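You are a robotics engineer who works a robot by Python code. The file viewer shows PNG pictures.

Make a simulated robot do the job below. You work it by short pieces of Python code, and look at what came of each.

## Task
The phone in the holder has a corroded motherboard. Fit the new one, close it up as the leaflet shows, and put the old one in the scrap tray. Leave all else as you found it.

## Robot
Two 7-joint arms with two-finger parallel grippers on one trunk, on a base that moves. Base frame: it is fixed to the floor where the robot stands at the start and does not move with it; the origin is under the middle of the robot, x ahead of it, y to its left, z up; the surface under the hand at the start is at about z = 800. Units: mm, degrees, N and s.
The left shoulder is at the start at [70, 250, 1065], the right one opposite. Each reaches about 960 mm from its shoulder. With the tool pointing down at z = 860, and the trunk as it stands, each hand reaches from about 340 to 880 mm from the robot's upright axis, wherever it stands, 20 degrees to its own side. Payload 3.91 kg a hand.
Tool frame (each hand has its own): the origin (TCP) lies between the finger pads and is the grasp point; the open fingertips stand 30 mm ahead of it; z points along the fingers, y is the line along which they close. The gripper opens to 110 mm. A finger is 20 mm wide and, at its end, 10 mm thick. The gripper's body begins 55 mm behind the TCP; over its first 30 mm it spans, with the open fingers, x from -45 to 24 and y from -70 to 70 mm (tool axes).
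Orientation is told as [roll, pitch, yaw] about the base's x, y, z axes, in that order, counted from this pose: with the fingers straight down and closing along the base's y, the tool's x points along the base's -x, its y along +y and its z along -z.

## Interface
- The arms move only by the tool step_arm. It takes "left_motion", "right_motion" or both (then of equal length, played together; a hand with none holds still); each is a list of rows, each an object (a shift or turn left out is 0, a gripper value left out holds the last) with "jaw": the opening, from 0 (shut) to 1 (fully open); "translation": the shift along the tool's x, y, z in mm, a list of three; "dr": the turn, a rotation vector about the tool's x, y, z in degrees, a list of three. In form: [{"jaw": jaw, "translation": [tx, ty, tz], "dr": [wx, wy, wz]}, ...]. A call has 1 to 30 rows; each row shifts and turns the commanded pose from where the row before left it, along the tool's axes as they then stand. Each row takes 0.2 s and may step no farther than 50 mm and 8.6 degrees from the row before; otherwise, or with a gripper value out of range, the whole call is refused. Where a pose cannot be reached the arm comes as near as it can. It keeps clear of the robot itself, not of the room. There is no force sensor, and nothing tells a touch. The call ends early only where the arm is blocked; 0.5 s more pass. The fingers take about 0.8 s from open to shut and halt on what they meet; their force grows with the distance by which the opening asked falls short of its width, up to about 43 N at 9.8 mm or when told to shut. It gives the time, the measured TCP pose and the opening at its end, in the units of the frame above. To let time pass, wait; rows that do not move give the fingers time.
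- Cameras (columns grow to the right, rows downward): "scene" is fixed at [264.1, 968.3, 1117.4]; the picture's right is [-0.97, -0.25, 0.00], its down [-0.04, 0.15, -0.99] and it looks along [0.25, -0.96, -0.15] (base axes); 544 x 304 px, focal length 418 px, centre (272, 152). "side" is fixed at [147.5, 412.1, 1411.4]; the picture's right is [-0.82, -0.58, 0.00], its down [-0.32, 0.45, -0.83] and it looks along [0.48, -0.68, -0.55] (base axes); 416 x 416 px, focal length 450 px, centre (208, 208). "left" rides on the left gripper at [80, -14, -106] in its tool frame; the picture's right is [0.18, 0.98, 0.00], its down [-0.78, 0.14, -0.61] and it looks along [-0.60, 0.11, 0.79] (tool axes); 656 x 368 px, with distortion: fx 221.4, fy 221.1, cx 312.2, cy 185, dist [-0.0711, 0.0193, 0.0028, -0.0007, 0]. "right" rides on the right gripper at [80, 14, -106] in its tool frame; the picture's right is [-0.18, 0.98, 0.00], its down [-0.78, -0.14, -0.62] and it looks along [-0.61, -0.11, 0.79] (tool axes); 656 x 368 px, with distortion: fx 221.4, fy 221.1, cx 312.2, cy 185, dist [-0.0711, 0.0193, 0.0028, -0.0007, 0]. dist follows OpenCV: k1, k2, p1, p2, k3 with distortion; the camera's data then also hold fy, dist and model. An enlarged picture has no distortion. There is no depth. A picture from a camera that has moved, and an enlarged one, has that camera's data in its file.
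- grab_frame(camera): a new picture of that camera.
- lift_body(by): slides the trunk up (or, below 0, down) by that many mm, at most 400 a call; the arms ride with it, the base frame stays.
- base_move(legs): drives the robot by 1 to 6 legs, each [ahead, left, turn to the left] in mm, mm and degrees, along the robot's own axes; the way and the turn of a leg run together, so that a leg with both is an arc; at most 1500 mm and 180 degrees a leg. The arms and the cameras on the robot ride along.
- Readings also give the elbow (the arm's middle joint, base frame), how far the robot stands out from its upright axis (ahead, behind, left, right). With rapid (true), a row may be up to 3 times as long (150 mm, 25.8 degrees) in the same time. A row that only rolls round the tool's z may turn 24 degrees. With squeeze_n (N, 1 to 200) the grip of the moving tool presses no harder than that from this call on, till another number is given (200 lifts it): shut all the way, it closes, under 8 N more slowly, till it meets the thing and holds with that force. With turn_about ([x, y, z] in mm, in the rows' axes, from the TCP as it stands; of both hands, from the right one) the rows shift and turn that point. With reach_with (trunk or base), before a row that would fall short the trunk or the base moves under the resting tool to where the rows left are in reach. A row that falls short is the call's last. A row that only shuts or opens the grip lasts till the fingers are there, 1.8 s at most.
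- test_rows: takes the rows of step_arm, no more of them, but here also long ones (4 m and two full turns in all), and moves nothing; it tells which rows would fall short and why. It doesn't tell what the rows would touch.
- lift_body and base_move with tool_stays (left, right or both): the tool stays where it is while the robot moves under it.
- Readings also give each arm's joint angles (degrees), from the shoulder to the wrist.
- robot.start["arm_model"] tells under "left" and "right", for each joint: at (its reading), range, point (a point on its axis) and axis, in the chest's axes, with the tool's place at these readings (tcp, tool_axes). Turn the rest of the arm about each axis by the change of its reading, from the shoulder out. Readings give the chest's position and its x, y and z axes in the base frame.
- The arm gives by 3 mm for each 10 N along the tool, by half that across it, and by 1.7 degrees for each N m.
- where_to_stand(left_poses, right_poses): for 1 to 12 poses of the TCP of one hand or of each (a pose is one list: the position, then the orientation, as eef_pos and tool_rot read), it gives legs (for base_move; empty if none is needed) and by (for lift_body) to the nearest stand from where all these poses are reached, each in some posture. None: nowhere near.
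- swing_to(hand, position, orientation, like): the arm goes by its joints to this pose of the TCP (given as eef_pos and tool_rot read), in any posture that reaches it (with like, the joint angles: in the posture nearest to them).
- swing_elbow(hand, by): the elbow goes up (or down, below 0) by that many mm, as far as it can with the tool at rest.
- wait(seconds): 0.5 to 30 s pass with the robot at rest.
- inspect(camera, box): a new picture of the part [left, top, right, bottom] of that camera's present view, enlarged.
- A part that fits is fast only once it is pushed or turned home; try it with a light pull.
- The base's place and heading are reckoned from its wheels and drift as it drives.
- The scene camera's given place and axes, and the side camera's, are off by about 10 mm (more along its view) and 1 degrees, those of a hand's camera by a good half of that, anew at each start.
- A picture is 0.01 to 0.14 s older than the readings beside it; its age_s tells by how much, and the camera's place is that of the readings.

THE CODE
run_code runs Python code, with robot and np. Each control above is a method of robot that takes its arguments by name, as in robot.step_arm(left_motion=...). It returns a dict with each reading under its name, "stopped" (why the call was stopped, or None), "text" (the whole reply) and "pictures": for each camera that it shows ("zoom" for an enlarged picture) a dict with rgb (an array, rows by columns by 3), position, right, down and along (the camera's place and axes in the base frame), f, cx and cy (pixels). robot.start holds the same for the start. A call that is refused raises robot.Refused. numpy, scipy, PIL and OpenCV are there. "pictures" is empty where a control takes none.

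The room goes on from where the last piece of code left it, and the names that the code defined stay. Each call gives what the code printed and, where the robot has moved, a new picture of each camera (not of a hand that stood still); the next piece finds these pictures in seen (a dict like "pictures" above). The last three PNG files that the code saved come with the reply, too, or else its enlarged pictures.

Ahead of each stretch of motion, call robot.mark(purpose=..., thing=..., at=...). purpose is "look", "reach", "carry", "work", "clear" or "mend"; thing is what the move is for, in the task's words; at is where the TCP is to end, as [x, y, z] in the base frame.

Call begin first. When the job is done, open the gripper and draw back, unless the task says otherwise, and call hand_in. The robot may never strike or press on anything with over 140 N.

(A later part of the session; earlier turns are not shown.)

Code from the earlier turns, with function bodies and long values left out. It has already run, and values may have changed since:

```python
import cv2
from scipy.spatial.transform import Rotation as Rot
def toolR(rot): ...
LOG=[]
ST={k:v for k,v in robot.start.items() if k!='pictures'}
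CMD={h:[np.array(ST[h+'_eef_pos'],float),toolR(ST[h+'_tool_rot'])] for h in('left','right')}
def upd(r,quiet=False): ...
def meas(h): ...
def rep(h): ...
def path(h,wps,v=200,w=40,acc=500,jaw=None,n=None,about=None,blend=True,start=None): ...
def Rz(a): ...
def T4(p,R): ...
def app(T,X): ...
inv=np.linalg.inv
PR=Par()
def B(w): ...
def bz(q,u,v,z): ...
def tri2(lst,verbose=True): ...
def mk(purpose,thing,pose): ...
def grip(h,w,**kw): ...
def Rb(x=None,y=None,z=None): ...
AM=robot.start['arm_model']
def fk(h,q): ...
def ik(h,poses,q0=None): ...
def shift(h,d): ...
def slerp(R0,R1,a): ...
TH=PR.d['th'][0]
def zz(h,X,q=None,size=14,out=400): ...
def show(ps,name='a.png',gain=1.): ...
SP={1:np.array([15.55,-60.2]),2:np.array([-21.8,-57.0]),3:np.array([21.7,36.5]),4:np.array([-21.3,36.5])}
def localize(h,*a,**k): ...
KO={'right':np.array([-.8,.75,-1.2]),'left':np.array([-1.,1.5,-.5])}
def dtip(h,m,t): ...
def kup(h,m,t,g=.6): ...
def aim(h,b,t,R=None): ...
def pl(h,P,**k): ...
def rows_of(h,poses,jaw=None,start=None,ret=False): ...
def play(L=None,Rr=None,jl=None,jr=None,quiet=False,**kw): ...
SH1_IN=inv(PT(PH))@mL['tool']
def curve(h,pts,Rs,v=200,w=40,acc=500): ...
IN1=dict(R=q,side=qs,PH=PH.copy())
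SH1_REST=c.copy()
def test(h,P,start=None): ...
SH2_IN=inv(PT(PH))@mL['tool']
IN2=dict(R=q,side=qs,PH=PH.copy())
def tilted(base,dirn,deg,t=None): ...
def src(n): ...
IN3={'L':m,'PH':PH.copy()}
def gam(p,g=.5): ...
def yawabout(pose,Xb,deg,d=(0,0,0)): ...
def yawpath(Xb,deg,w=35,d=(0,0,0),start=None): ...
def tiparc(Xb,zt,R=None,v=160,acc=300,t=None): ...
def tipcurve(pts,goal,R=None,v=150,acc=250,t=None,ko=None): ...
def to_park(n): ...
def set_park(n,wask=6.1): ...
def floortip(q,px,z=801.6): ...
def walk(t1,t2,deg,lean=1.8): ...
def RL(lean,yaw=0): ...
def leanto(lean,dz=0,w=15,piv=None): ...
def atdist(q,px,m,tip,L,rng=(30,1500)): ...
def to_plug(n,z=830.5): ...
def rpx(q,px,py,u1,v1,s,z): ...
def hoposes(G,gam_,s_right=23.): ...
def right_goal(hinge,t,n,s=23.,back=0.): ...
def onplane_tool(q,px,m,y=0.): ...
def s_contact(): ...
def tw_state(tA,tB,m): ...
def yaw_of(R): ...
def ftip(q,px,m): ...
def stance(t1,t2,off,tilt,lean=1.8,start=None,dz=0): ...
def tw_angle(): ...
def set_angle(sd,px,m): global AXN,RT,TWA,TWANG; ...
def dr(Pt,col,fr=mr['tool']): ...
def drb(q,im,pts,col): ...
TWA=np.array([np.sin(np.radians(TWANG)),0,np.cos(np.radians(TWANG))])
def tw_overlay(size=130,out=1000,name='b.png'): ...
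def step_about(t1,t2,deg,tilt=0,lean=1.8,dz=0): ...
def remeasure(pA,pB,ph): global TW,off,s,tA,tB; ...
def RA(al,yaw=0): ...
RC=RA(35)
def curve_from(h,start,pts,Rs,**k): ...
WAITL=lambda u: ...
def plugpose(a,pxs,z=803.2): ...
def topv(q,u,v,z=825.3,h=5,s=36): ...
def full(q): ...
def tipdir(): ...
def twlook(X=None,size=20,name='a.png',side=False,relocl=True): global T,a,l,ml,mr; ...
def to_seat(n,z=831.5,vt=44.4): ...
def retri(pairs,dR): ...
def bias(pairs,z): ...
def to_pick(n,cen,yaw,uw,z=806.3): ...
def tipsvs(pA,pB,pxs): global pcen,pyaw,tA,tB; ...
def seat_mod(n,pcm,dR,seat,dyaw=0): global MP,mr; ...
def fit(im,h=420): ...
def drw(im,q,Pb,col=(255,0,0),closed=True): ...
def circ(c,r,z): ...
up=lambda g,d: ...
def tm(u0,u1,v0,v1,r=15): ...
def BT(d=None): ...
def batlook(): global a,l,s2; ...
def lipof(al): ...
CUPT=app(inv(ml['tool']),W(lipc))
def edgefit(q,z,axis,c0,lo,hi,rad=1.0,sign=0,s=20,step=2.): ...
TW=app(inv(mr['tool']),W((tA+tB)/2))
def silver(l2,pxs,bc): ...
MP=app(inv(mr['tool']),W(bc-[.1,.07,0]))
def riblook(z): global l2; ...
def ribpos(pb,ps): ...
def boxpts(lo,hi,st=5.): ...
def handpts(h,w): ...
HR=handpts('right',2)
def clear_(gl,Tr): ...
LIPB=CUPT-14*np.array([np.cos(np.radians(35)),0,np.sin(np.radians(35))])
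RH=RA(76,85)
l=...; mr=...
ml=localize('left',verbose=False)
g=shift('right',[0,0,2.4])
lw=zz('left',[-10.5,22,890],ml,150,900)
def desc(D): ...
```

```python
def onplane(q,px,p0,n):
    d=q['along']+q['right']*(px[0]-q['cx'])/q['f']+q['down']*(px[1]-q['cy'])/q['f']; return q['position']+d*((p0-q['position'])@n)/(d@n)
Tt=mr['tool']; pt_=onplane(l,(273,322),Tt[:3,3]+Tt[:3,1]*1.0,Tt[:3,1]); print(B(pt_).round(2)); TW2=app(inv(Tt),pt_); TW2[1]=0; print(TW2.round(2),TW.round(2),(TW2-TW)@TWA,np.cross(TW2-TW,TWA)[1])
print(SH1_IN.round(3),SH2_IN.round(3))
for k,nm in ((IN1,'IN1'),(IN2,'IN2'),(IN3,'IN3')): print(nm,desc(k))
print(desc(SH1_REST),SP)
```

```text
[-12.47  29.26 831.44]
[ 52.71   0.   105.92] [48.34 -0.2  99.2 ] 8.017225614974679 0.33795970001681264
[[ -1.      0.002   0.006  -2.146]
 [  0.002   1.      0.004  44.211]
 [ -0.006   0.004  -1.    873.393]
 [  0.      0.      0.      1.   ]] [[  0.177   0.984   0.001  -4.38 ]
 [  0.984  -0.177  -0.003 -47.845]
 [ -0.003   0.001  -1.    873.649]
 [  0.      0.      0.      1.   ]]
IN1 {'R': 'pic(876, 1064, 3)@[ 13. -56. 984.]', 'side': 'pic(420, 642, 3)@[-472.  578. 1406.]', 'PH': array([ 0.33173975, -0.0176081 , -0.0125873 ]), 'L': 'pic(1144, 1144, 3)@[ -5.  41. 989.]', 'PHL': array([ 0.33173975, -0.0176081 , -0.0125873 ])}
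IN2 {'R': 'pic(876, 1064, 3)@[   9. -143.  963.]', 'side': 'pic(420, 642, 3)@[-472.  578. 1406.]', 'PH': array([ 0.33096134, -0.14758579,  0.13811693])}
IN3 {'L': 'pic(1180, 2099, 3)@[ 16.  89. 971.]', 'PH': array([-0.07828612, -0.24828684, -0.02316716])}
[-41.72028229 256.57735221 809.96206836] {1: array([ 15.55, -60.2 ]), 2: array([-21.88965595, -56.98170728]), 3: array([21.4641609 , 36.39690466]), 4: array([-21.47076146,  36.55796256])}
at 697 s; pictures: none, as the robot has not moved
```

```python
TW=TW2; s_,x_=s_contact(); AXN=np.array([x_,0,30.]); print(s_,x_)
HR['tw']=np.array([TW-k*TWA+n*np.array([TWA[2],0,-TWA[0]])+[0,y,0] for k in range(0,118,2) for n in (-4.5,4.5) for y in (-1.5,1.5)])
KO['left']=np.array([.2,-.8,1.0]); SHP=np.array([-45.9,255.6]); gL=aim('left',[*SHP,824],CUPT,RC)
PL=curve('left',[up(CMD['left'],[-2,0,16]),up(CMD['left'],[-42,0,20]),up(CMD['left'],[-50,70,22]),up(gL,[-5,-40,28]),gL[0]],[(.18,RH),(.85,RC),(1,RC)],v=150,acc=220,w=40)
def RPUT(l,yaw=-3.3): return Rz(yaw)@Rb(y=[1,0,0],z=[0,np.sin(np.radians(l)),-np.cos(np.radians(l))])
KO['right']=np.array([.3,-.6,.3]); gR=aim('right',[-101,-212.9,812],TW,RPUT(50.5)); R0=CMD['right'][1]
def Rroll(f): return Rz(-3.3*f)@RL(35.7+14.8*f**2)@Rot.from_euler('z',-180*f,degrees=True).as_matrix()
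print(np.degrees(Rot.from_matrix(Rroll(0)@R0.T).magnitude()),np.degrees(Rot.from_matrix(Rroll(1)@gR[1].T).magnitude()))
keys=[(.07,R0)]+[(.07+.78*f,Rroll(f)) for f in np.linspace(.1,1,10)]+[(1,gR[1])]
PR_=curve('right',[up(CMD['right'],[0,0,25]),up(CMD['right'],[-5,-120,22]),up(gR,[10,40,95]),up(gR,[0,0,45]),gR[0]],keys,v=130,acc=200,w=41)
PR_=[tuple(CMD['right'])]*9+PR_; N=max(len(PL),len(PR_)); gl_=lambda P,i:P[min(i,len(P)-1)]
for i in range(0,N,2):
    pr=gl_(PR_,i); pl__=gl_(PL,i); print(i,B(pl__[0]+pl__[1]@CUPT).round(0),B(pr[0]).round(0),B(pr[0]+pr[1]@TW).round(0),clear_(pl__,T4(*pr))[0],round(min(B(p)[2] for p in (np.vstack([HR['body'],HR['cam']])@pr[1].T+pr[0])[::11])))
test('left',PL); test('right',PR_)
```

```text
15.440283293556533 -1.3933106215902242
0.515724597125853 6.068632520817889e-15
0 [ -0. -12. 841.] [-12.  11. 949.] [-12.  30. 832.] (16, 'fing', 'tw') 965
2 [-26. -12. 855.] [-12.  11. 949.] [-12.  30. 832.] (23, 'fing', 'tw') 965
4 [-48.  21. 855.] [-12.  11. 949.] [-12.  30. 832.] (23, 'cup', 'tw') 965
6 [-53.  54. 853.] [-12.  11. 949.] [-12.  30. 832.] (32, 'cup', 'tw') 965
8 [-54.  88. 851.] [-12.  11. 949.] [-12.  30. 832.] (54, 'cup', 'tw') 965
10 [-53. 123. 850.] [-12.  11. 965.] [-12.  29. 848.] (84, 'cup', 'tw') 981
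12 [-53. 161. 850.] [-13. -20. 973.] [ -4.   0. 857.] (150, 'cup', 'tw') 986
14 [-52. 201. 849.] [-14. -51. 973.] [ 10. -27. 859.] (218, 'cup', 'tw') 985
16 [-48. 243. 833.] [-16. -83. 972.] [ 20. -51. 864.] (278, 'cam', 'body') 977
18 [-46. 256. 823.] [ -22. -114.  969.] [ 24. -72. 868.] (317, 'fing', 'tw') 969
20 [-46. 256. 823.] [ -32. -143.  964.] [ 20. -89. 873.] (334, 'fing', 'tw') 961
22 [-46. 256. 823.] [ -45. -171.  958.] [  10. -104.  878.] (348, 'fing', 'tw') 956
24 [-46. 256. 823.] [ -58. -199.  952.] [  -5. -119.  883.] (364, 'fing', 'tw') 949
26 [-46. 256. 823.] [ -71. -227.  946.] [ -23. -135.  889.] (381, 'fing', 'tw') 939
28 [-46. 256. 823.] [ -83. -255.  940.] [ -45. -153.  894.] (400, 'fing', 'tw') 931
30 [-46. 256. 823.] [ -95. -282.  930.] [ -69. -173.  894.] (420, 'fing', 'tw') 924
32 [-46. 256. 823.] [-102. -305.  911.] [ -90. -191.  882.] (438, 'fing', 'tw') 911
34 [-46. 256. 823.] [-108. -326.  873.] [-101. -211.  847.] (456, 'fing', 'tw') 874
36 [-46. 256. 823.] [-108. -327.  842.] [-101. -212.  816.] (458, 'cup', 'tw') 842
left hand would fall short: row 15, 16, 17, 18 (row 15: joint 3, 5 at its end (1 is at the shoulder); short by 16.0 mm and 6.0 degrees; another posture of the arm reaches the last pose; with reach_with the robot looks for a place from which the rows are in reach)
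every row is in reach
at 697 s; pictures: scene, side
```

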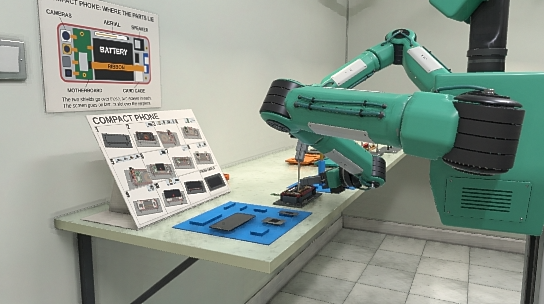

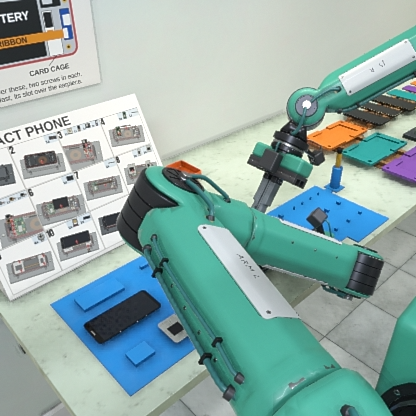

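```python
print(ST['left_joint angles'],ST['left_elbow']); am=robot.start['arm_model']['left']; print({k:(v['range'] if isinstance(v,dict) and 'range' in v else None) for k,v in am.items()} if isinstance(am,dict) else am)
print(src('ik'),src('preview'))
for fr in (.5,.65):
    PL=curve('left',[up(CMD['left'],[-2,0,16]),up(CMD['left'],[-42,0,20]),up(CMD['left'],[-60,110,25]),up(gL,[-5,-40,28]),gL[0]],[(.18,RH),(fr,RC),(1,RC)],v=150,acc=220,w=40); test('left',PL)
for yaw in (10,20,30):
    R_=RA(35,yaw); g_=aim('left',[*SHP,824],CUPT,R_)
    PL=curve('left',[up(CMD['left'],[-2,0,16]),up(CMD['left'],[-42,0,20]),up(CMD['left'],[-50,70,22]),up(g_,[-5,-40,28]),g_[0]],[(.18,RH),(.85,R_),(1,R_)],v=150,acc=220,w=40); print(yaw); test('left',PL)
```

```text
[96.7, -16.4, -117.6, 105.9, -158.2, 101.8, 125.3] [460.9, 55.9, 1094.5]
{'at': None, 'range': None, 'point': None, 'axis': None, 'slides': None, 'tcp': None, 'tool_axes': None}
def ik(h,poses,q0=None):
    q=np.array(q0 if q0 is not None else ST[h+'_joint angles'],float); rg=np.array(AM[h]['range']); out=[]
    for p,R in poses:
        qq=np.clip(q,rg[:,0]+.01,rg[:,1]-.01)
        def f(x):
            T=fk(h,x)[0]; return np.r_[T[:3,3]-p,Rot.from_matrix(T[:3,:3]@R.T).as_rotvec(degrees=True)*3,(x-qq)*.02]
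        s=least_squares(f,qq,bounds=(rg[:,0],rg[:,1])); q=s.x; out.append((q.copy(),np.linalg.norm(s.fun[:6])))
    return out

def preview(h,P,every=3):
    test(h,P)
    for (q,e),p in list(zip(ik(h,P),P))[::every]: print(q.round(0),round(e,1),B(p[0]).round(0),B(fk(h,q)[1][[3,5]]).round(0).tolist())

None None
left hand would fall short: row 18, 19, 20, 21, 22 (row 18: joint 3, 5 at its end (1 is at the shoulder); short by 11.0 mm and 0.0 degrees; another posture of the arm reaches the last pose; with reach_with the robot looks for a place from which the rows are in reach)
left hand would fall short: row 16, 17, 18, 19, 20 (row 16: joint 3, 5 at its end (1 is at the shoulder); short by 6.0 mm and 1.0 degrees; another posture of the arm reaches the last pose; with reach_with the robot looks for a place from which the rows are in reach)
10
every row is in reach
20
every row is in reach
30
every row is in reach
at 697 s; pictures: scene, side
```

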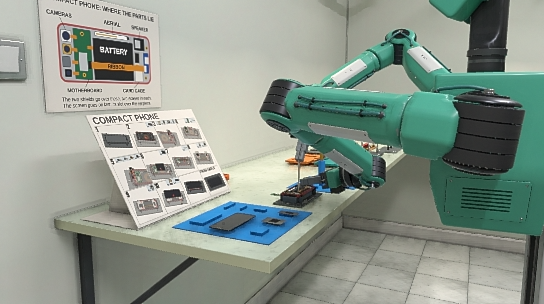

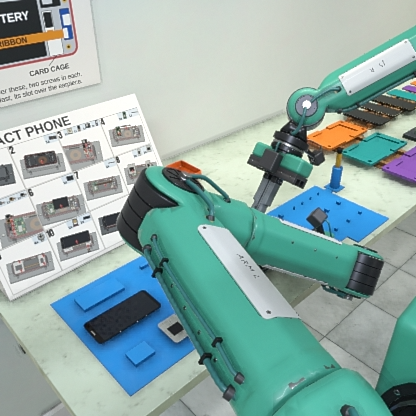

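```python
print(np.array(AM['left']['range']).tolist())
def seq(yaw,sg):
    R_=RA(35,yaw); A=lambda b:aim('left',b,CUPT,R_); D=sg*np.array([np.cos(np.radians(yaw)),np.sin(np.radians(yaw))])
    g_=A([*SHP,824]); P=curve('left',[up(CMD['left'],[-2,0,16]),up(CMD['left'],[-42,0,20]),up(CMD['left'],[-50,70,22]),up(g_,[-5,-40,28]),g_[0]],[(.18,RH),(.85,R_),(1,R_)],v=150,acc=220,w=40)
    Q=P[1::2]+[A([*SHP,806]),A([*SHP,850]),A([-2,44,850]),A([-2,44,821]),tilted(A([-2,44,821]),D,16)[0],A([-2,44,850]),A([-49,180,850]),A([-49,180,806]),A([-49,180,850]),A([-4,-49,850]),A([-4,-49,821]),tilted(A([-4,-49,821]),D,16)[0],A([-4,-49,850]),A([45,305,850]),A([45,305,807]),A([0,0,850]),A([0,0,827]),tilted(A([0,0,827]),D,16)[0],A([0,0,850]),A([-9.7,338,850]),A([-9.7,338,801])]
    print(yaw,sg,len(Q),end=' '); test('left',Q)
for yaw in (10,20):
    for sg in (1,-1): seq(yaw,sg)
lw=zz('left',[-45,180,810],ml,80,700); sw=zz('scene',[-45,215,810],None,140,700); show([lw['rgb'],sw['rgb']],'a.png')
show([cv2.resize(IN1['R']['rgb'],None,fx=.7,fy=.7),cv2.resize(IN2['R']['rgb'],None,fx=.7,fy=.7)],'b.png')
```

```text
[[-66.0, 170.0], [-23.0, 147.0], [-147.0, 147.0], [2.0, 144.0], [-164.0, 164.0], [-115.0, 115.0], [-172.0, 172.0]]
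10 1 30 left hand would fall short: row 19, 20, 22 (row 19: the arm would meet the other arm; short by 7.0 mm and 0.0 degrees; another posture of the arm reaches the last pose; with reach_with the robot looks for a place from which the rows are in reach)
10 -1 30 left hand would fall short: row 19, 20, 21, 22 (row 19: the arm would meet the other arm; short by 7.0 mm and 0.0 degrees; another posture of the arm reaches the last pose; with reach_with the robot looks for a place from which the rows are in reach)
20 1 29 left hand would fall short: row 18, 19, 20, 21 (row 18: the arm would meet the other arm; short by 9.0 mm and 0.0 degrees; another posture of the arm reaches the last pose; with reach_with the robot looks for a place from which the rows are in reach)
20 -1 29 left hand would fall short: row 18, 19, 20, 21 (row 18: the arm would meet the other arm; short by 9.0 mm and 0.0 degrees; another posture of the arm reaches the last pose; with reach_with the robot looks for a place from which the rows are in reach)
at 697 s; pictures: scene, side, a.png, b.png
```

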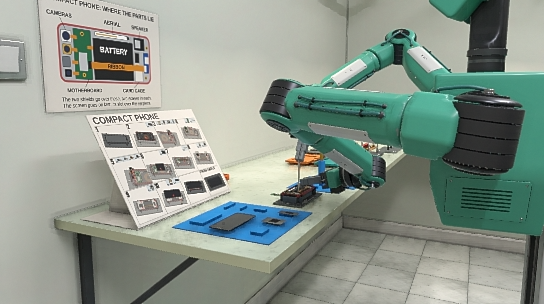

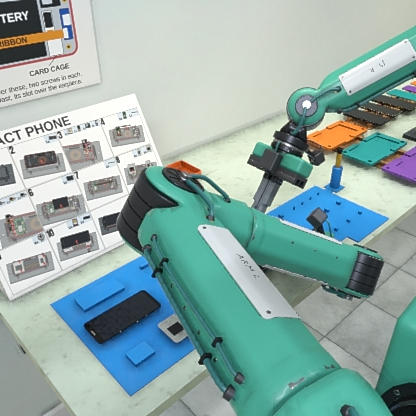

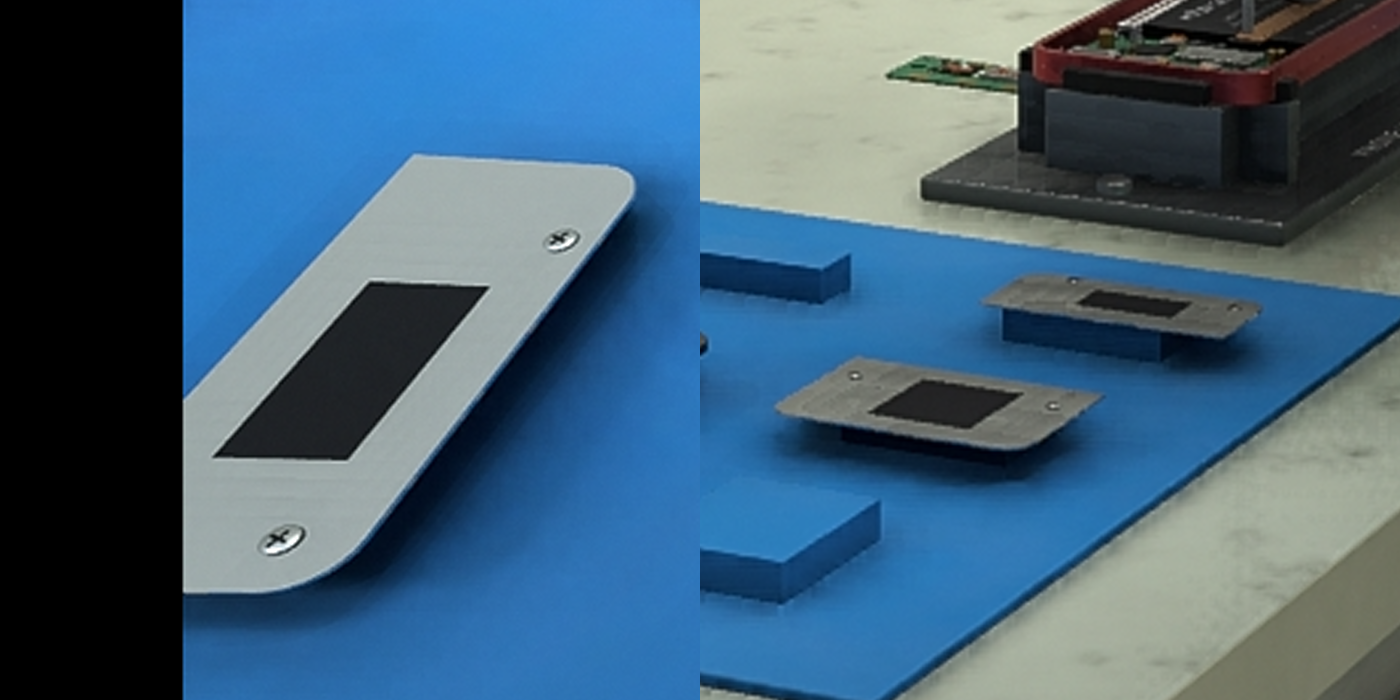

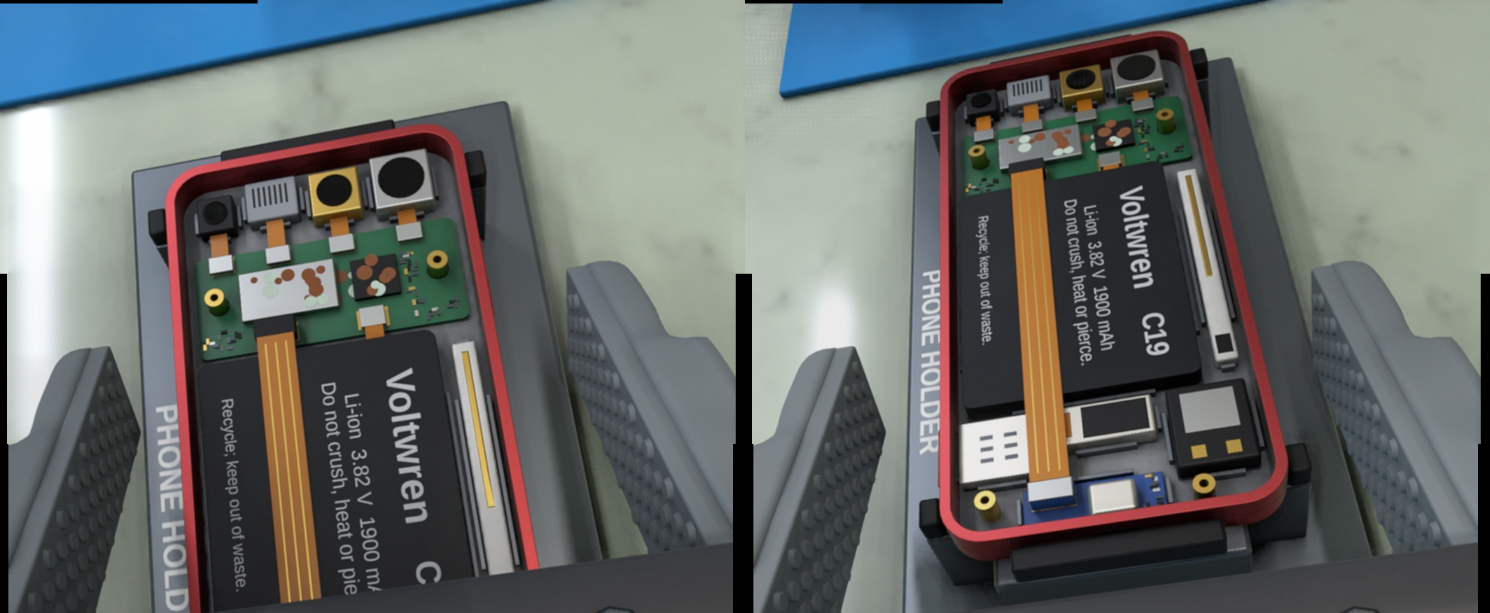

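```python
RS=RA(35,10); SHP=np.array([-33.9,255.6]); gL=aim('left',[*SHP,822],CUPT,RS)
PL=curve('left',[up(CMD['left'],[-2,0,16]),up(CMD['left'],[-42,0,20]),up(CMD['left'],[-50,70,22]),up(gL,[-5,-40,28]),gL[0]],[(.18,RH),(.85,RS),(1,RS)],v=150,acc=220,w=40)
N=max(len(PL),len(PR_)); cl=min(clear_(gl_(PL,i),T4(*gl_(PR_,i)))[0][0] for i in range(16)); print(cl,N)
if cl>12 and test('left',PL) and test('right',PR_):
    mk('carry','tweezers',gR); play(PL,PR_,quiet=True)
    mr=localize('right'); ml=localize('left'); print(B(app(mr['tool'],TW)).round(1),B(app(ml['tool'],CUPT)).round(1),ST['left_joint angles'],ST['right_joint angles'])
    a=zz('right',[-103,-250,806],mr,130,700); s2=zz('side',[-104,-280,815],None,170,700); show([gam(a,.8),gam(s2,.8)],'a.png')
    l=zz('left',[-40,254,810],ml,80,700); s3=zz('side',[-40,254,812],None,80,700); show([gam(l,.8),gam(s3,.8)],'b.png')
```

```text
16 38
every row is in reach
every row is in reach
time_s: 700.4
left_eef_pos: [483.1, -48.9, 889.4]
left_tool_rot: [-3.1, 38.7, 93.7]
left_width: 18.3
left_joint angles: [135.3, 16.7, -146.9, 124.4, -146.1, -1.3, 78.2]
left_elbow: [399.4, 302.5, 1319.9]
left hand out of reach, approached as far as the arm can: row 14 (row 14: joint 3, 5 at its end (1 is at the shoulder); short by 13.0 mm and 4.0 degrees)
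right_eef_pos: [471.5, -284.8, 973.1]
right_tool_rot: [-12.6, -33.3, 100.3]
right_width: 0.8
right_joint angles: [-36.9, 127.5, 34.3, 116.8, -35.1, 46.4, 103.1]
right_elbow: [154.4, -588.3, 1250.9]
left joints allow a turn about the tool's z of: [260.0, -100.0]
right joints allow a turn about the tool's z of: [100.0, -290.0]
trunk travel left (down, up): [-494.0, 446.0]
robot x, y, heading: [-0.2, -3.1, -8.3]
stands out: [565.0, 290.0, 431.0, 649.0]
chest position: [3.8, -1.4, 1057.2]
chest axes: [[0.9902, -0.1399, -0.0036], [0.1399, 0.9902, 0.0007], [0.0034, -0.0012, 1.0]]
right loc n 10 2 29 med 0.05 0.02 0.12 sd 0.1 B [-12.46 -33.84 972.8 ] -cmd [ 76.98 235.17  36.23] [ -3.43  84.64 -97.44]
left loc n 9 3 27 med 0.02 0.07 0.11 sd 0.07 B [-49.27 201.71 888.4 ] -cmd [-12.75 -68.16  26.16] [-3.22 -3.12  7.28]
[  4.2 -13.7 857.4] [-42.8 186.5 848.2] [135.3, 16.7, -146.9, 124.4, -146.1, -1.3, 78.2] [-36.9, 127.5, 34.3, 116.8, -35.1, 46.4, 103.1]
Traceback (most recent call last):
  File "code434", line 7, in <module>
    a=zz('right',[-103,-250,806],mr,130,700); s2=zz('side',[-104,-280,815],None,170,700); show([gam(a,.8),gam(s2,.8)],'a.png')
  File "code47", line 17, in zz
    uv=np.clip(uv,[hw,hh],[Wd-hw,Hd-hh]); p=zoom(h,[round(uv[0]-hw),round(uv[1]-hh),round(uv[0]+hw),round(uv[1]+hh)]); p=withT(p,camT(cur))
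                                            ~~~~^^^^^^^^^^^^^^^^^^^^^^^^^^^^^^^^^^^^^^^^^^^^^^^^^^^^^^^^^^^^^^^^^^^^^
  File "code2", line 3, in zoom
    r=robot.inspect(camera=cam,box=[float(b) if False else int(b) for b in box]); p=r['pictures']['zoom']
Refused: 13291 is not a number from 0 to 368
at 700 s; pictures: scene, right, left, side, 10492_zoom.png, 10493_zoom.png, 10494_zoom.png
```

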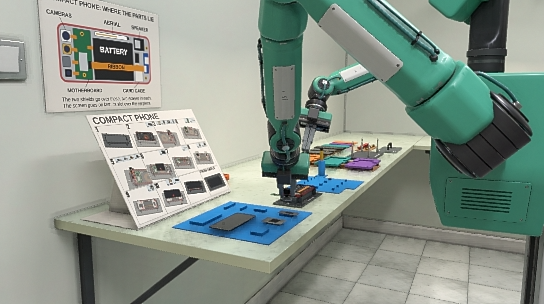

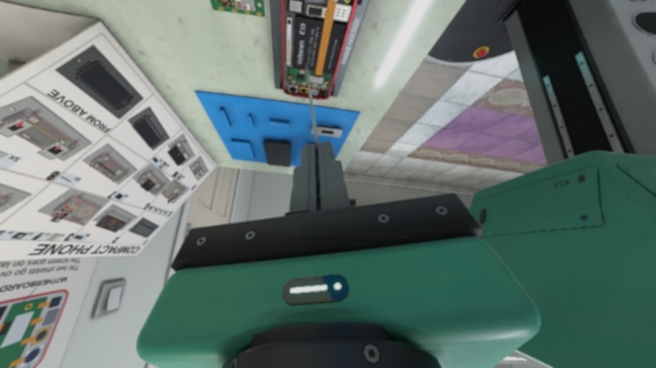

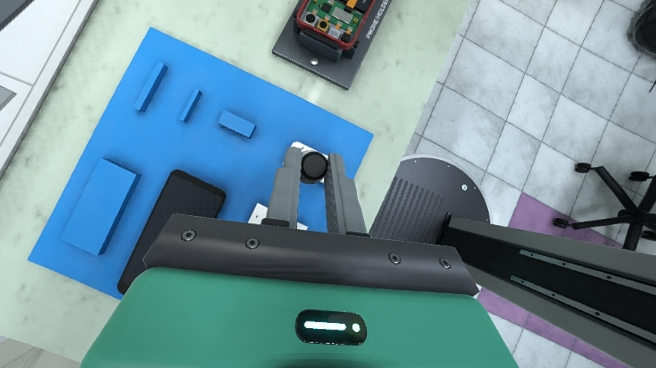

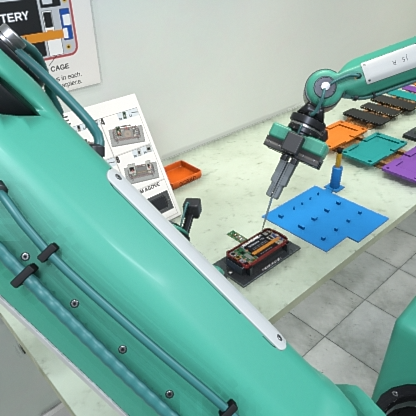

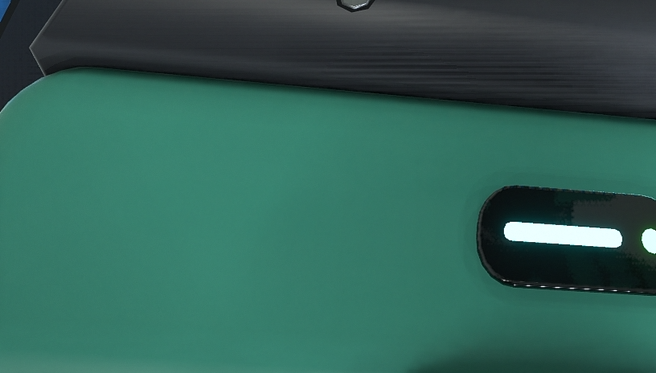

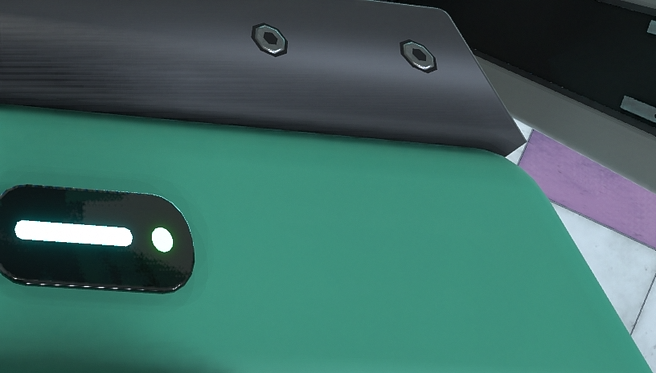

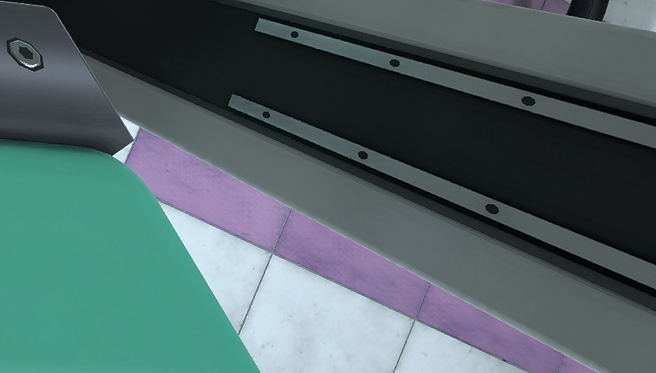

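```python
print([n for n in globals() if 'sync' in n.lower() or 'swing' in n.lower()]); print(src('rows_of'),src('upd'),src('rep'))
print(B(PR_[13][0]).round(2),B(PL[13][0]).round(2),B(np.array(ST['right_eef_pos'])).round(2),B(np.array(ST['left_eef_pos'])).round(2))
print([ (q.round(0).tolist(),round(e,1),fk('left',q)[1][3].round(0).tolist()) for q,e in ik('left',[(np.array(ST['left_eef_pos']),RS),gL],q0=[80,20,-85,100,-90,50,-13])])
```

```text
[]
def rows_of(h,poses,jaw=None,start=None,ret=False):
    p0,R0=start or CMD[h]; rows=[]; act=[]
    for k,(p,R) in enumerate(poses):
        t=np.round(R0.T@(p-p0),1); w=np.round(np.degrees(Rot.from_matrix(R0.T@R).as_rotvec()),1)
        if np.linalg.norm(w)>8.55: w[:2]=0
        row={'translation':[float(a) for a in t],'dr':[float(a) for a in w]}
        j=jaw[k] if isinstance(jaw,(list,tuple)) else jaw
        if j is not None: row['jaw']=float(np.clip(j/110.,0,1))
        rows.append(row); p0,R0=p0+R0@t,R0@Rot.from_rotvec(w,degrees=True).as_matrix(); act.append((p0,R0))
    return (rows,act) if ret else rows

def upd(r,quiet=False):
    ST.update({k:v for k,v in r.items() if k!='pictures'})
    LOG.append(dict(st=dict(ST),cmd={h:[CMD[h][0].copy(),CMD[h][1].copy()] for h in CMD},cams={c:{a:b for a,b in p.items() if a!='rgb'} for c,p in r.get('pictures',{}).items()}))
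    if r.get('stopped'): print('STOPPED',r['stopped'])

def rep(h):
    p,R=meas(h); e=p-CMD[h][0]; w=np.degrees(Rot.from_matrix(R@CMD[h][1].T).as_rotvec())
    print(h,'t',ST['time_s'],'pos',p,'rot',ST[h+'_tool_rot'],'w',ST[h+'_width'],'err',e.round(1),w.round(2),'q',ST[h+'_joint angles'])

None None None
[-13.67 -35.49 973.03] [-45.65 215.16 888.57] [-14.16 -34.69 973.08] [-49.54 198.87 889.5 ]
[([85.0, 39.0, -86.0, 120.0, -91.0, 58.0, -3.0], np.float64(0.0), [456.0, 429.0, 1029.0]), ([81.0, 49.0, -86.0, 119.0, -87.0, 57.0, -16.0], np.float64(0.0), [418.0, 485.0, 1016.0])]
at 700 s; pictures: none, as the robot has not moved
```

```python
st0=[LG for LG in LOG if LG['st']['time_s']<699][-1]['cmd']; _,act=rows_of('right',PR_,start=st0['right'],ret=True); CMD['right']=list(act[13]); rep('right')
gH=aim('left',[*SHP,835],CUPT,RS); q1=ik('left',[gH],q0=[81,49,-86,119,-87,57,-16])[0][0]; q0_=np.array(ST['left_joint angles'])
for f in np.linspace(0,1,9):
    Tq,J=fk('left',q0_+(q1-q0_)*f)[:2]; print(round(f,2),B(app(Tq,CUPT)).round(0),B(J[3]).round(0))
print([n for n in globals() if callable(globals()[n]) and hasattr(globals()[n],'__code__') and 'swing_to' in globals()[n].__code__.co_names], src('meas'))
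```

```text
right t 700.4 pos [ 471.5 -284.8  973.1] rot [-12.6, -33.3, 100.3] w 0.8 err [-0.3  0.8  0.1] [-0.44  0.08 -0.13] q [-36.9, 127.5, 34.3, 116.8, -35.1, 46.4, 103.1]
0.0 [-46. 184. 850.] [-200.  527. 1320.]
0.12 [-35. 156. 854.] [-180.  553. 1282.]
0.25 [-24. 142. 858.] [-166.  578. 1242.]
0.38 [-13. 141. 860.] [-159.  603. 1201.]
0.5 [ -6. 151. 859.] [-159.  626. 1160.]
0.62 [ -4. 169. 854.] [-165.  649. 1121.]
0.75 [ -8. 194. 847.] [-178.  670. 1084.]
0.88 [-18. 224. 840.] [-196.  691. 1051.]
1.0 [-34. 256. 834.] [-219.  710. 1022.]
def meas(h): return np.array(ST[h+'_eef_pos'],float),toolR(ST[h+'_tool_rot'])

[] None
at 700 s; pictures: none, as the robot has not moved
```

```python
def rpy_of(R): 
    e=Rot.from_matrix(R@toolR([0,0,0]).T).as_euler('xyz',degrees=True); assert np.allclose(toolR(e),R,atol=1e-6); return [float(round(x,2)) for x in e]
def swing(h,g,like):
    pos=[float(round(x,1)) for x in g[0]]; e=rpy_of(g[1]); r=robot.swing_to(hand=h,position=pos,orientation=e,like=[float(round(x,1)) for x in like])
    CMD[h]=[np.array(pos),toolR(e)]; upd(r); rep(h); return r
gH=aim('left',[*SHP,828],CUPT,RS); q1=ik('left',[gH],q0=q1)[0][0]
mk('reach','big shield',gH); r=swing('left',gH,q1)
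PR2=path('right',[PR_[14]],n=1)+PR_[15:]
PR2=[(CMD['right'][0]+(PR_[14][0]-CMD['right'][0])*.4,slerp(CMD['right'][1],PR_[14][1],.4))]+PR_[14:]
if test('right',PR2):
    mk('carry','tweezers',gR); pl('right',PR2)
    mr=localize('right'); ml=localize('left'); print(B(app(mr['tool'],TW)).round(1),B(app(ml['tool'],CUPT)).round(1),ST['left_joint angles'],ST['right_joint angles'])
    a=zz('right',[-103,-250,806],mr,130,700); s2=zz('side',[-104,-280,815],None,170,700); show([gam(a,.8),gam(s2,.8)],'a.png')
    l=zz('left',[-40,254,810],ml,80,700); s3=zz('side',[-40,254,812],None,80,700); show([gam(l,.8),gam(s3,.8)],'b.png')
```

```text
Traceback (most recent call last):
  File "code437", line 7, in <module>
    mk('reach','big shield',gH); r=swing('left',gH,q1)
                                   ~~~~~^^^^^^^^^^^^^^
  File "code437", line 4, in swing
    pos=[float(round(x,1)) for x in g[0]]; e=rpy_of(g[1]); r=robot.swing_to(hand=h,position=pos,orientation=e,like=[float(round(x,1)) for x in like])
                                                             ~~~~~~~~~~~~~~^^^^^^^^^^^^^^^^^^^^^^^^^^^^^^^^^^^^^^^^^^^^^^^^^^^^^^^^^^^^^^^^^^^^^^^^^^
Refused: it found no way there; nothing moved
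at 700 s; pictures: scene, side
```

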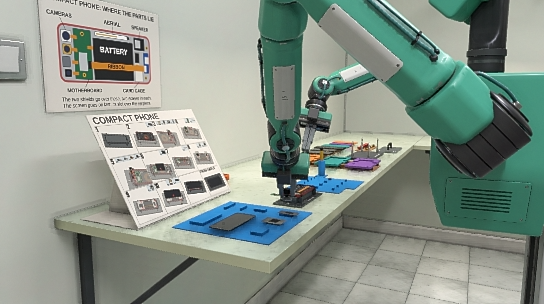

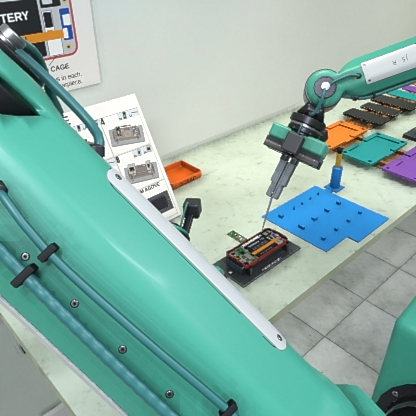

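```python
mk('mend','left elbow',meas('left')); r=robot.swing_elbow(hand='left',by=-290); upd(r); print(r['text'][:600])
```

```text
time_s: 700.8
left_eef_pos: [482.6, -49.3, 889.3]
left_tool_rot: [-3.1, 38.7, 93.7]
left_width: 18.3
left_joint angles: [135.3, 16.7, -146.9, 124.4, -146.1, -1.2, 78.2]
left_elbow: [399.4, 302.5, 1319.9]
left hand out of reach, approached as far as the arm can: row 1
right_eef_pos: [471.0, -285.1, 973.1]
right_tool_rot: [-12.6, -33.3, 100.2]
right_width: 0.8
right_joint angles: [-36.8, 127.5, 34.3, 116.9, -35.1, 46.4, 103.2]
right_elbow: [154.4, -588.3, 1250.9]
trunk travel left (down, up): [-493.0, 447.0]
robot x, y, heading: [-0.2, -3.1, -8.3]
stands out: [564.0, 290.0, 431.0, 649.0]
chest p
at 701 s; pictures: scene, side
```

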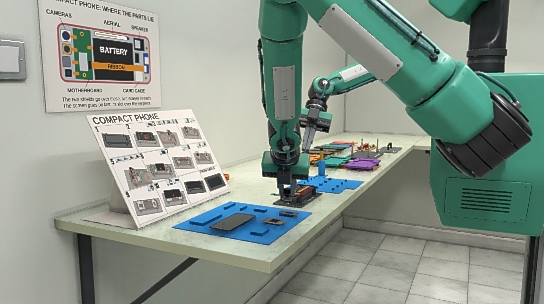

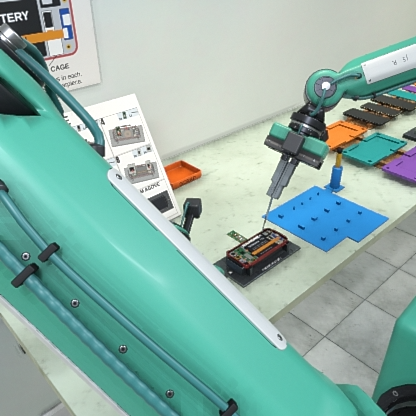

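```python
print(r['text'][600:])
_,actL=rows_of('left',PL,start=st0['left'],ret=True); CMD['left']=list(actL[13]); rep('left')
for k in (12,11,10):
    g=(PL[k][0]+[0,0,10],PL[k][1]); print(k,B(g[0]+g[1]@CUPT).round(0),end=' '); test('left',[g])
g=(meas('left')[0]+Rz(TH)@np.array([0,-8,12.]),meas('left')[1]); test('left',[g])
```

```text
osition: [3.7, -1.6, 1057.2]
chest axes: [[0.9901, -0.14, -0.0034], [0.14, 0.9901, 0.0009], [0.0033, -0.0014, 1.0]]
left t 700.8 pos [482.6 -49.3 889.3] rot [-3.1, 38.7, 93.7] w 18.3 err [ -7.6 -15.6   0.9] [-1.87 -1.19  3.34] q [135.3, 16.7, -146.9, 124.4, -146.1, -1.2, 78.2]
12 [-43. 179. 859.] every row is in reach
11 [-44. 158. 859.] every row is in reach
10 [-46. 138. 859.] every row is in reach
every row is in reach
at 701 s; pictures: scene, side
```

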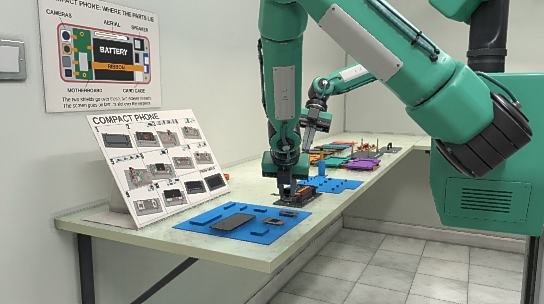

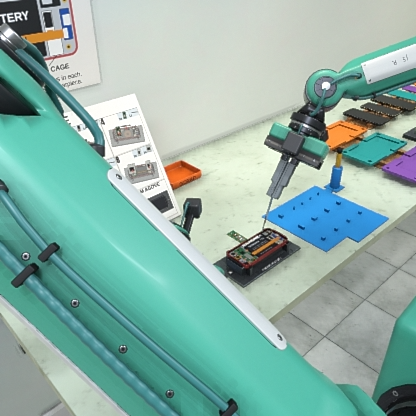

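```python
g=(PL[12][0]+[0,0,10],PL[12][1]); mk('mend','left elbow',g); play([g]); r=robot.swing_elbow(hand='left',by=-290); upd(r); rep('left'); print(ST['left_elbow'],[x for x in r['text'].split('\n') if 'reach' in x or 'elbow' in x])
```

```text
left t 701.4 pos [473.9 -67.9 898.6] rot [-5.6, 42.5, 98.6] w 18.3 err [ -7.  -15.3   0.4] [-2.07 -1.2   3.19] q [133.5, 18.2, -141.6, 127.7, -157.7, 10.0, 94.7]
left t 703.9 pos [474.2 -67.8 898.4] rot [-5.5, 42.5, 98.6] w 18.3 err [ -6.7 -15.2   0.2] [-2.08 -1.12  3.12] q [83.4, 39.0, -86.0, 127.6, -113.4, 54.0, 22.8]
[456.6, 426.2, 1020.9] ['left_elbow: [456.6, 426.2, 1020.9]', 'right_elbow: [152.0, -589.3, 1248.0]']
at 704 s; pictures: scene, left, side
```

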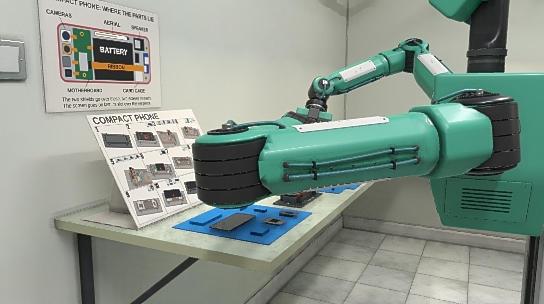

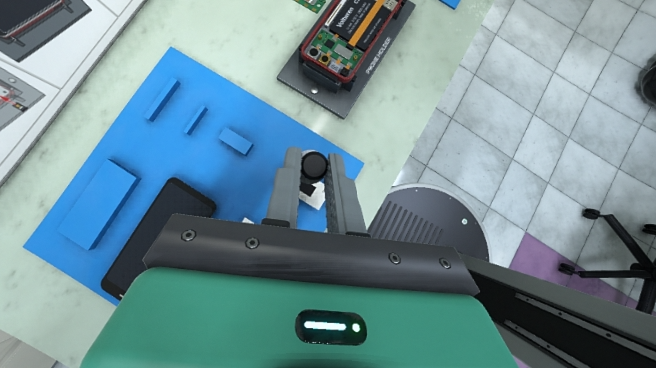

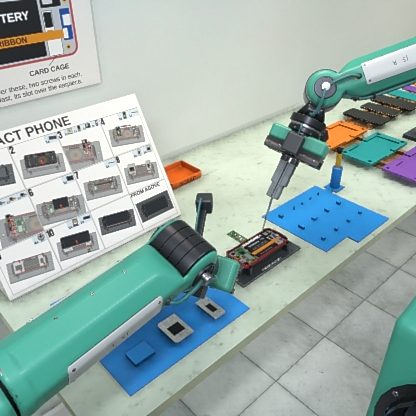

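```python
CMD['left']=list(meas('left')); ml=localize('left'); KO['left']=dtip('left',ml,CUPT); print(KO['left'])
dRot=ml['tool'][:3,:3]@CMD['left'][1].T; RSc=dRot.T@RS
gL=aim('left',[*SHP,822],CUPT,RSc); PL=curve('left',[up(gL,[-4,-25,32]),gL[0]],[(.75,RSc),(1,RSc)],v=100,acc=180,w=35)
PR2=[(CMD['right'][0]+(PR_[14][0]-CMD['right'][0])*.4,slerp(CMD['right'][1],PR_[14][1],.4))]+PR_[14:]
print([B(p+R@CUPT).round(0).tolist() for p,R in PL])
if test('right',PR2) and test('left',PL):
    mk('carry','tweezers',gR); play(PL,PR2,quiet=True)
    mr=localize('right'); ml=localize('left'); print(B(app(mr['tool'],TW)).round(1),B(app(ml['tool'],CUPT)).round(1),ST['left_joint angles'],ST['right_joint angles'])
    a=zz('right',[-103,-250,806],mr,130,700); s2=zz('side',[-104,-280,815],None,170,700); show([gam(a,.8),gam(s2,.8)],'a.png')
    l=zz('left',[-40,254,810],ml,80,700); s3=zz('side',[-40,254,812],None,80,700); show([gam(l,.8),gam(s3,.8)],'b.png')
```

```text
left loc n 11 3 40 med 0.03 0.1 0.13 sd 0.05 B [-53.93 181.71 898.93] -cmd [0.59 3.14 0.44] [-0.04  0.08  0.21]
[0.59501042 3.1434477  0.4333879 ]
[[-44.0, 166.0, 859.0], [-43.0, 176.0, 858.0], [-41.0, 194.0, 857.0], [-39.0, 214.0, 854.0], [-37.0, 232.0, 845.0], [-36.0, 244.0, 833.0], [-35.0, 250.0, 824.0], [-34.0, 252.0, 822.0]]
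every row is in reach
every row is in reach
right loc n 15 0 16 med 0.1 None 0.09 sd 0.07 B [-107.34 -328.55  839.71] -cmd [ 0.6  -1.17  1.32] [-0.15 -0.   -0.18]
left loc n 9 0 8 med 0.04 None 0.09 sd 0.06 B [-37.09 268.89 863.52] -cmd [-0.15  2.88  0.66] [-0.14  0.14  0.4 ]
[-100.3 -213.6  812.7] [-34.7 255.3 822.2] [82.0, 48.7, -87.5, 119.7, -87.6, 55.4, -15.4] [-33.4, 67.0, 37.1, 103.1, -58.4, 88.8, -82.0]
at 709 s; pictures: scene, right, left, side, a.png, b.png
```

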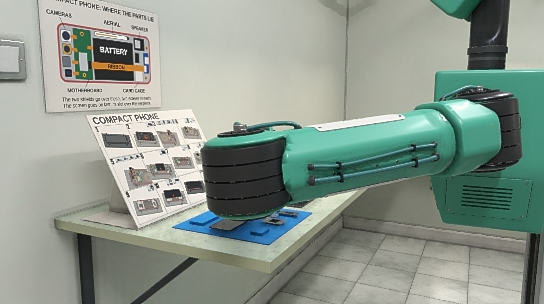

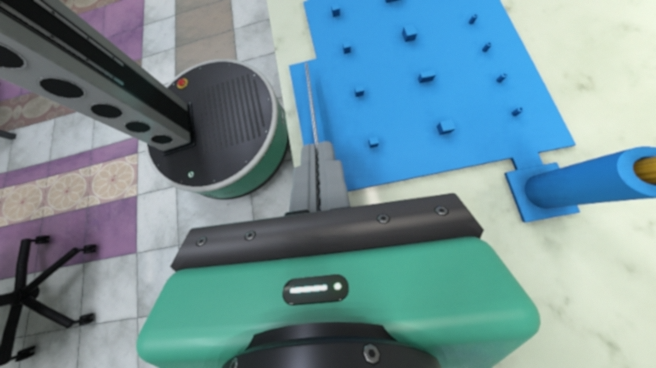

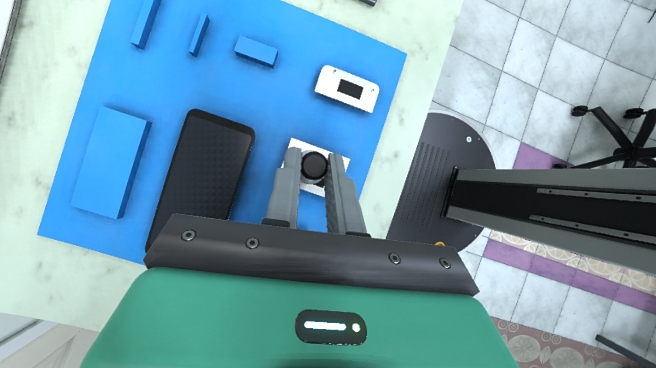

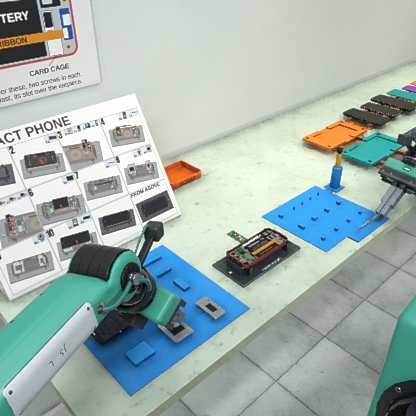

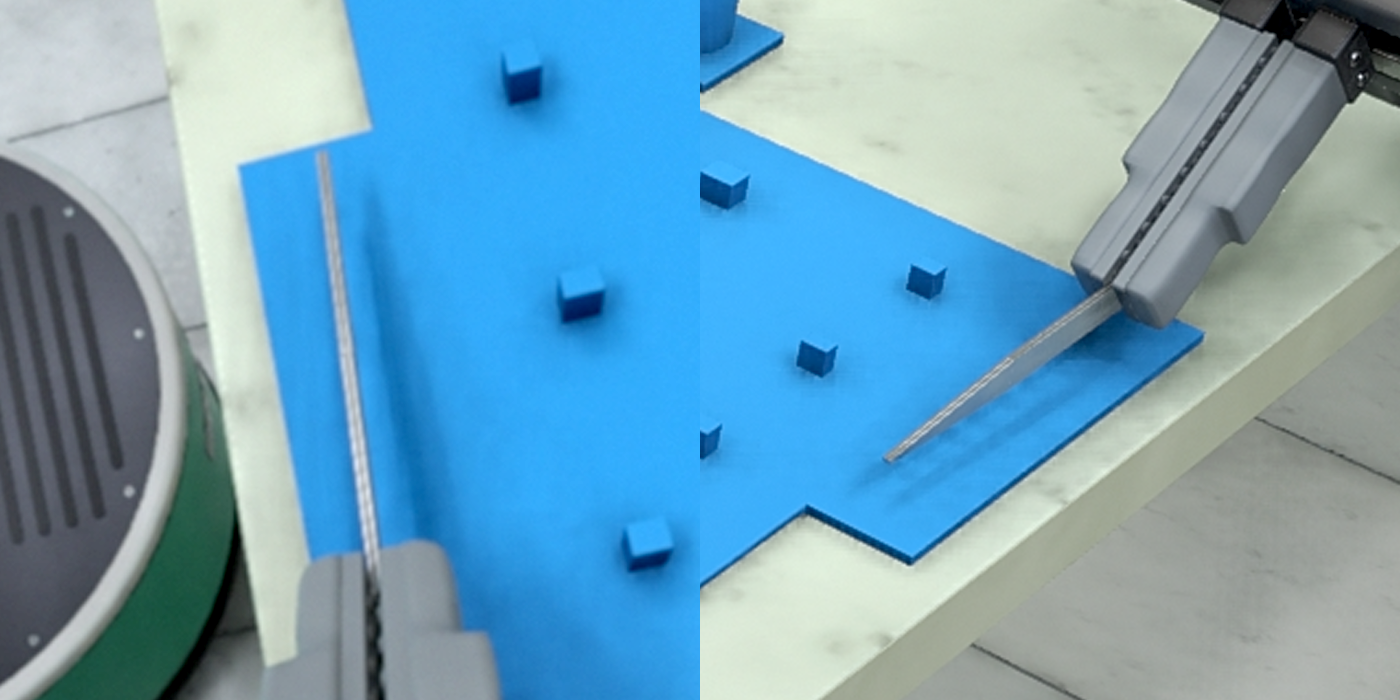

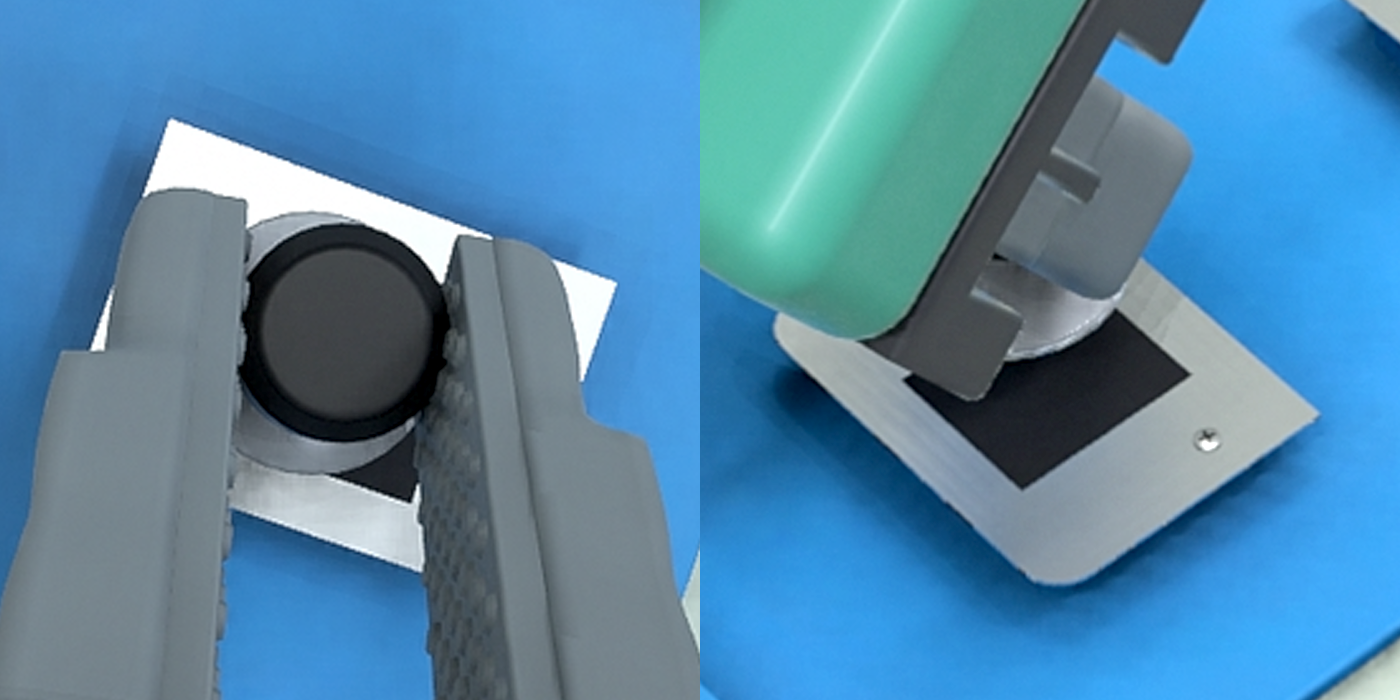

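```python
tp=B(tri2([(a,322,153),(s2,188,461)])); print('finger corner',B(app(mr['tool'],[-10,0,30])).round(1),'axis',B(app(mr['tool'],AXN)).round(1))
print([bz(l,*p,809.9).round(2) for p in [(170,119),(617,284),(232,508),(420,571)]], bz(s3,508,438,810.7).round(2), bz(s3,619,413,809.9).round(2))
def cupover(q,m,al=35):
    im=gam(q,.8).copy(); ax=np.array([np.sin(np.radians(al)),0,-np.cos(np.radians(al))]); e1=np.array([0,1.,0]); e2=np.cross(ax,e1)
    for r_,h_,col in ((14,.5,(255,0,0)),(8.2,30,(0,255,0))):
        drw(im,q,[B(app(m['tool'],CUPT+h_*ax+r_*(np.cos(t)*e1+np.sin(t)*e2))) for t in np.linspace(0,6.283,40)],col)
    return im
show([cupover(l,ml),cupover(s3,ml)],'a.png')
```

```text
B [-100.81 -213.31  813.37] miss [0.18, 0.18]
finger corner [-106.3 -311.9  812.9] axis [-106.  -306.4  819.5]
[array([-12.44, 236.15, 810.03]), array([-67.03, 236.69, 810.02]), array([-32.97, 275.4 , 810.04]), array([-55.94, 275.49, 810.04])] [-61.34 248.58 810.83] [-66.62 236.55 810.02]
at 709 s; pictures: a.png
```

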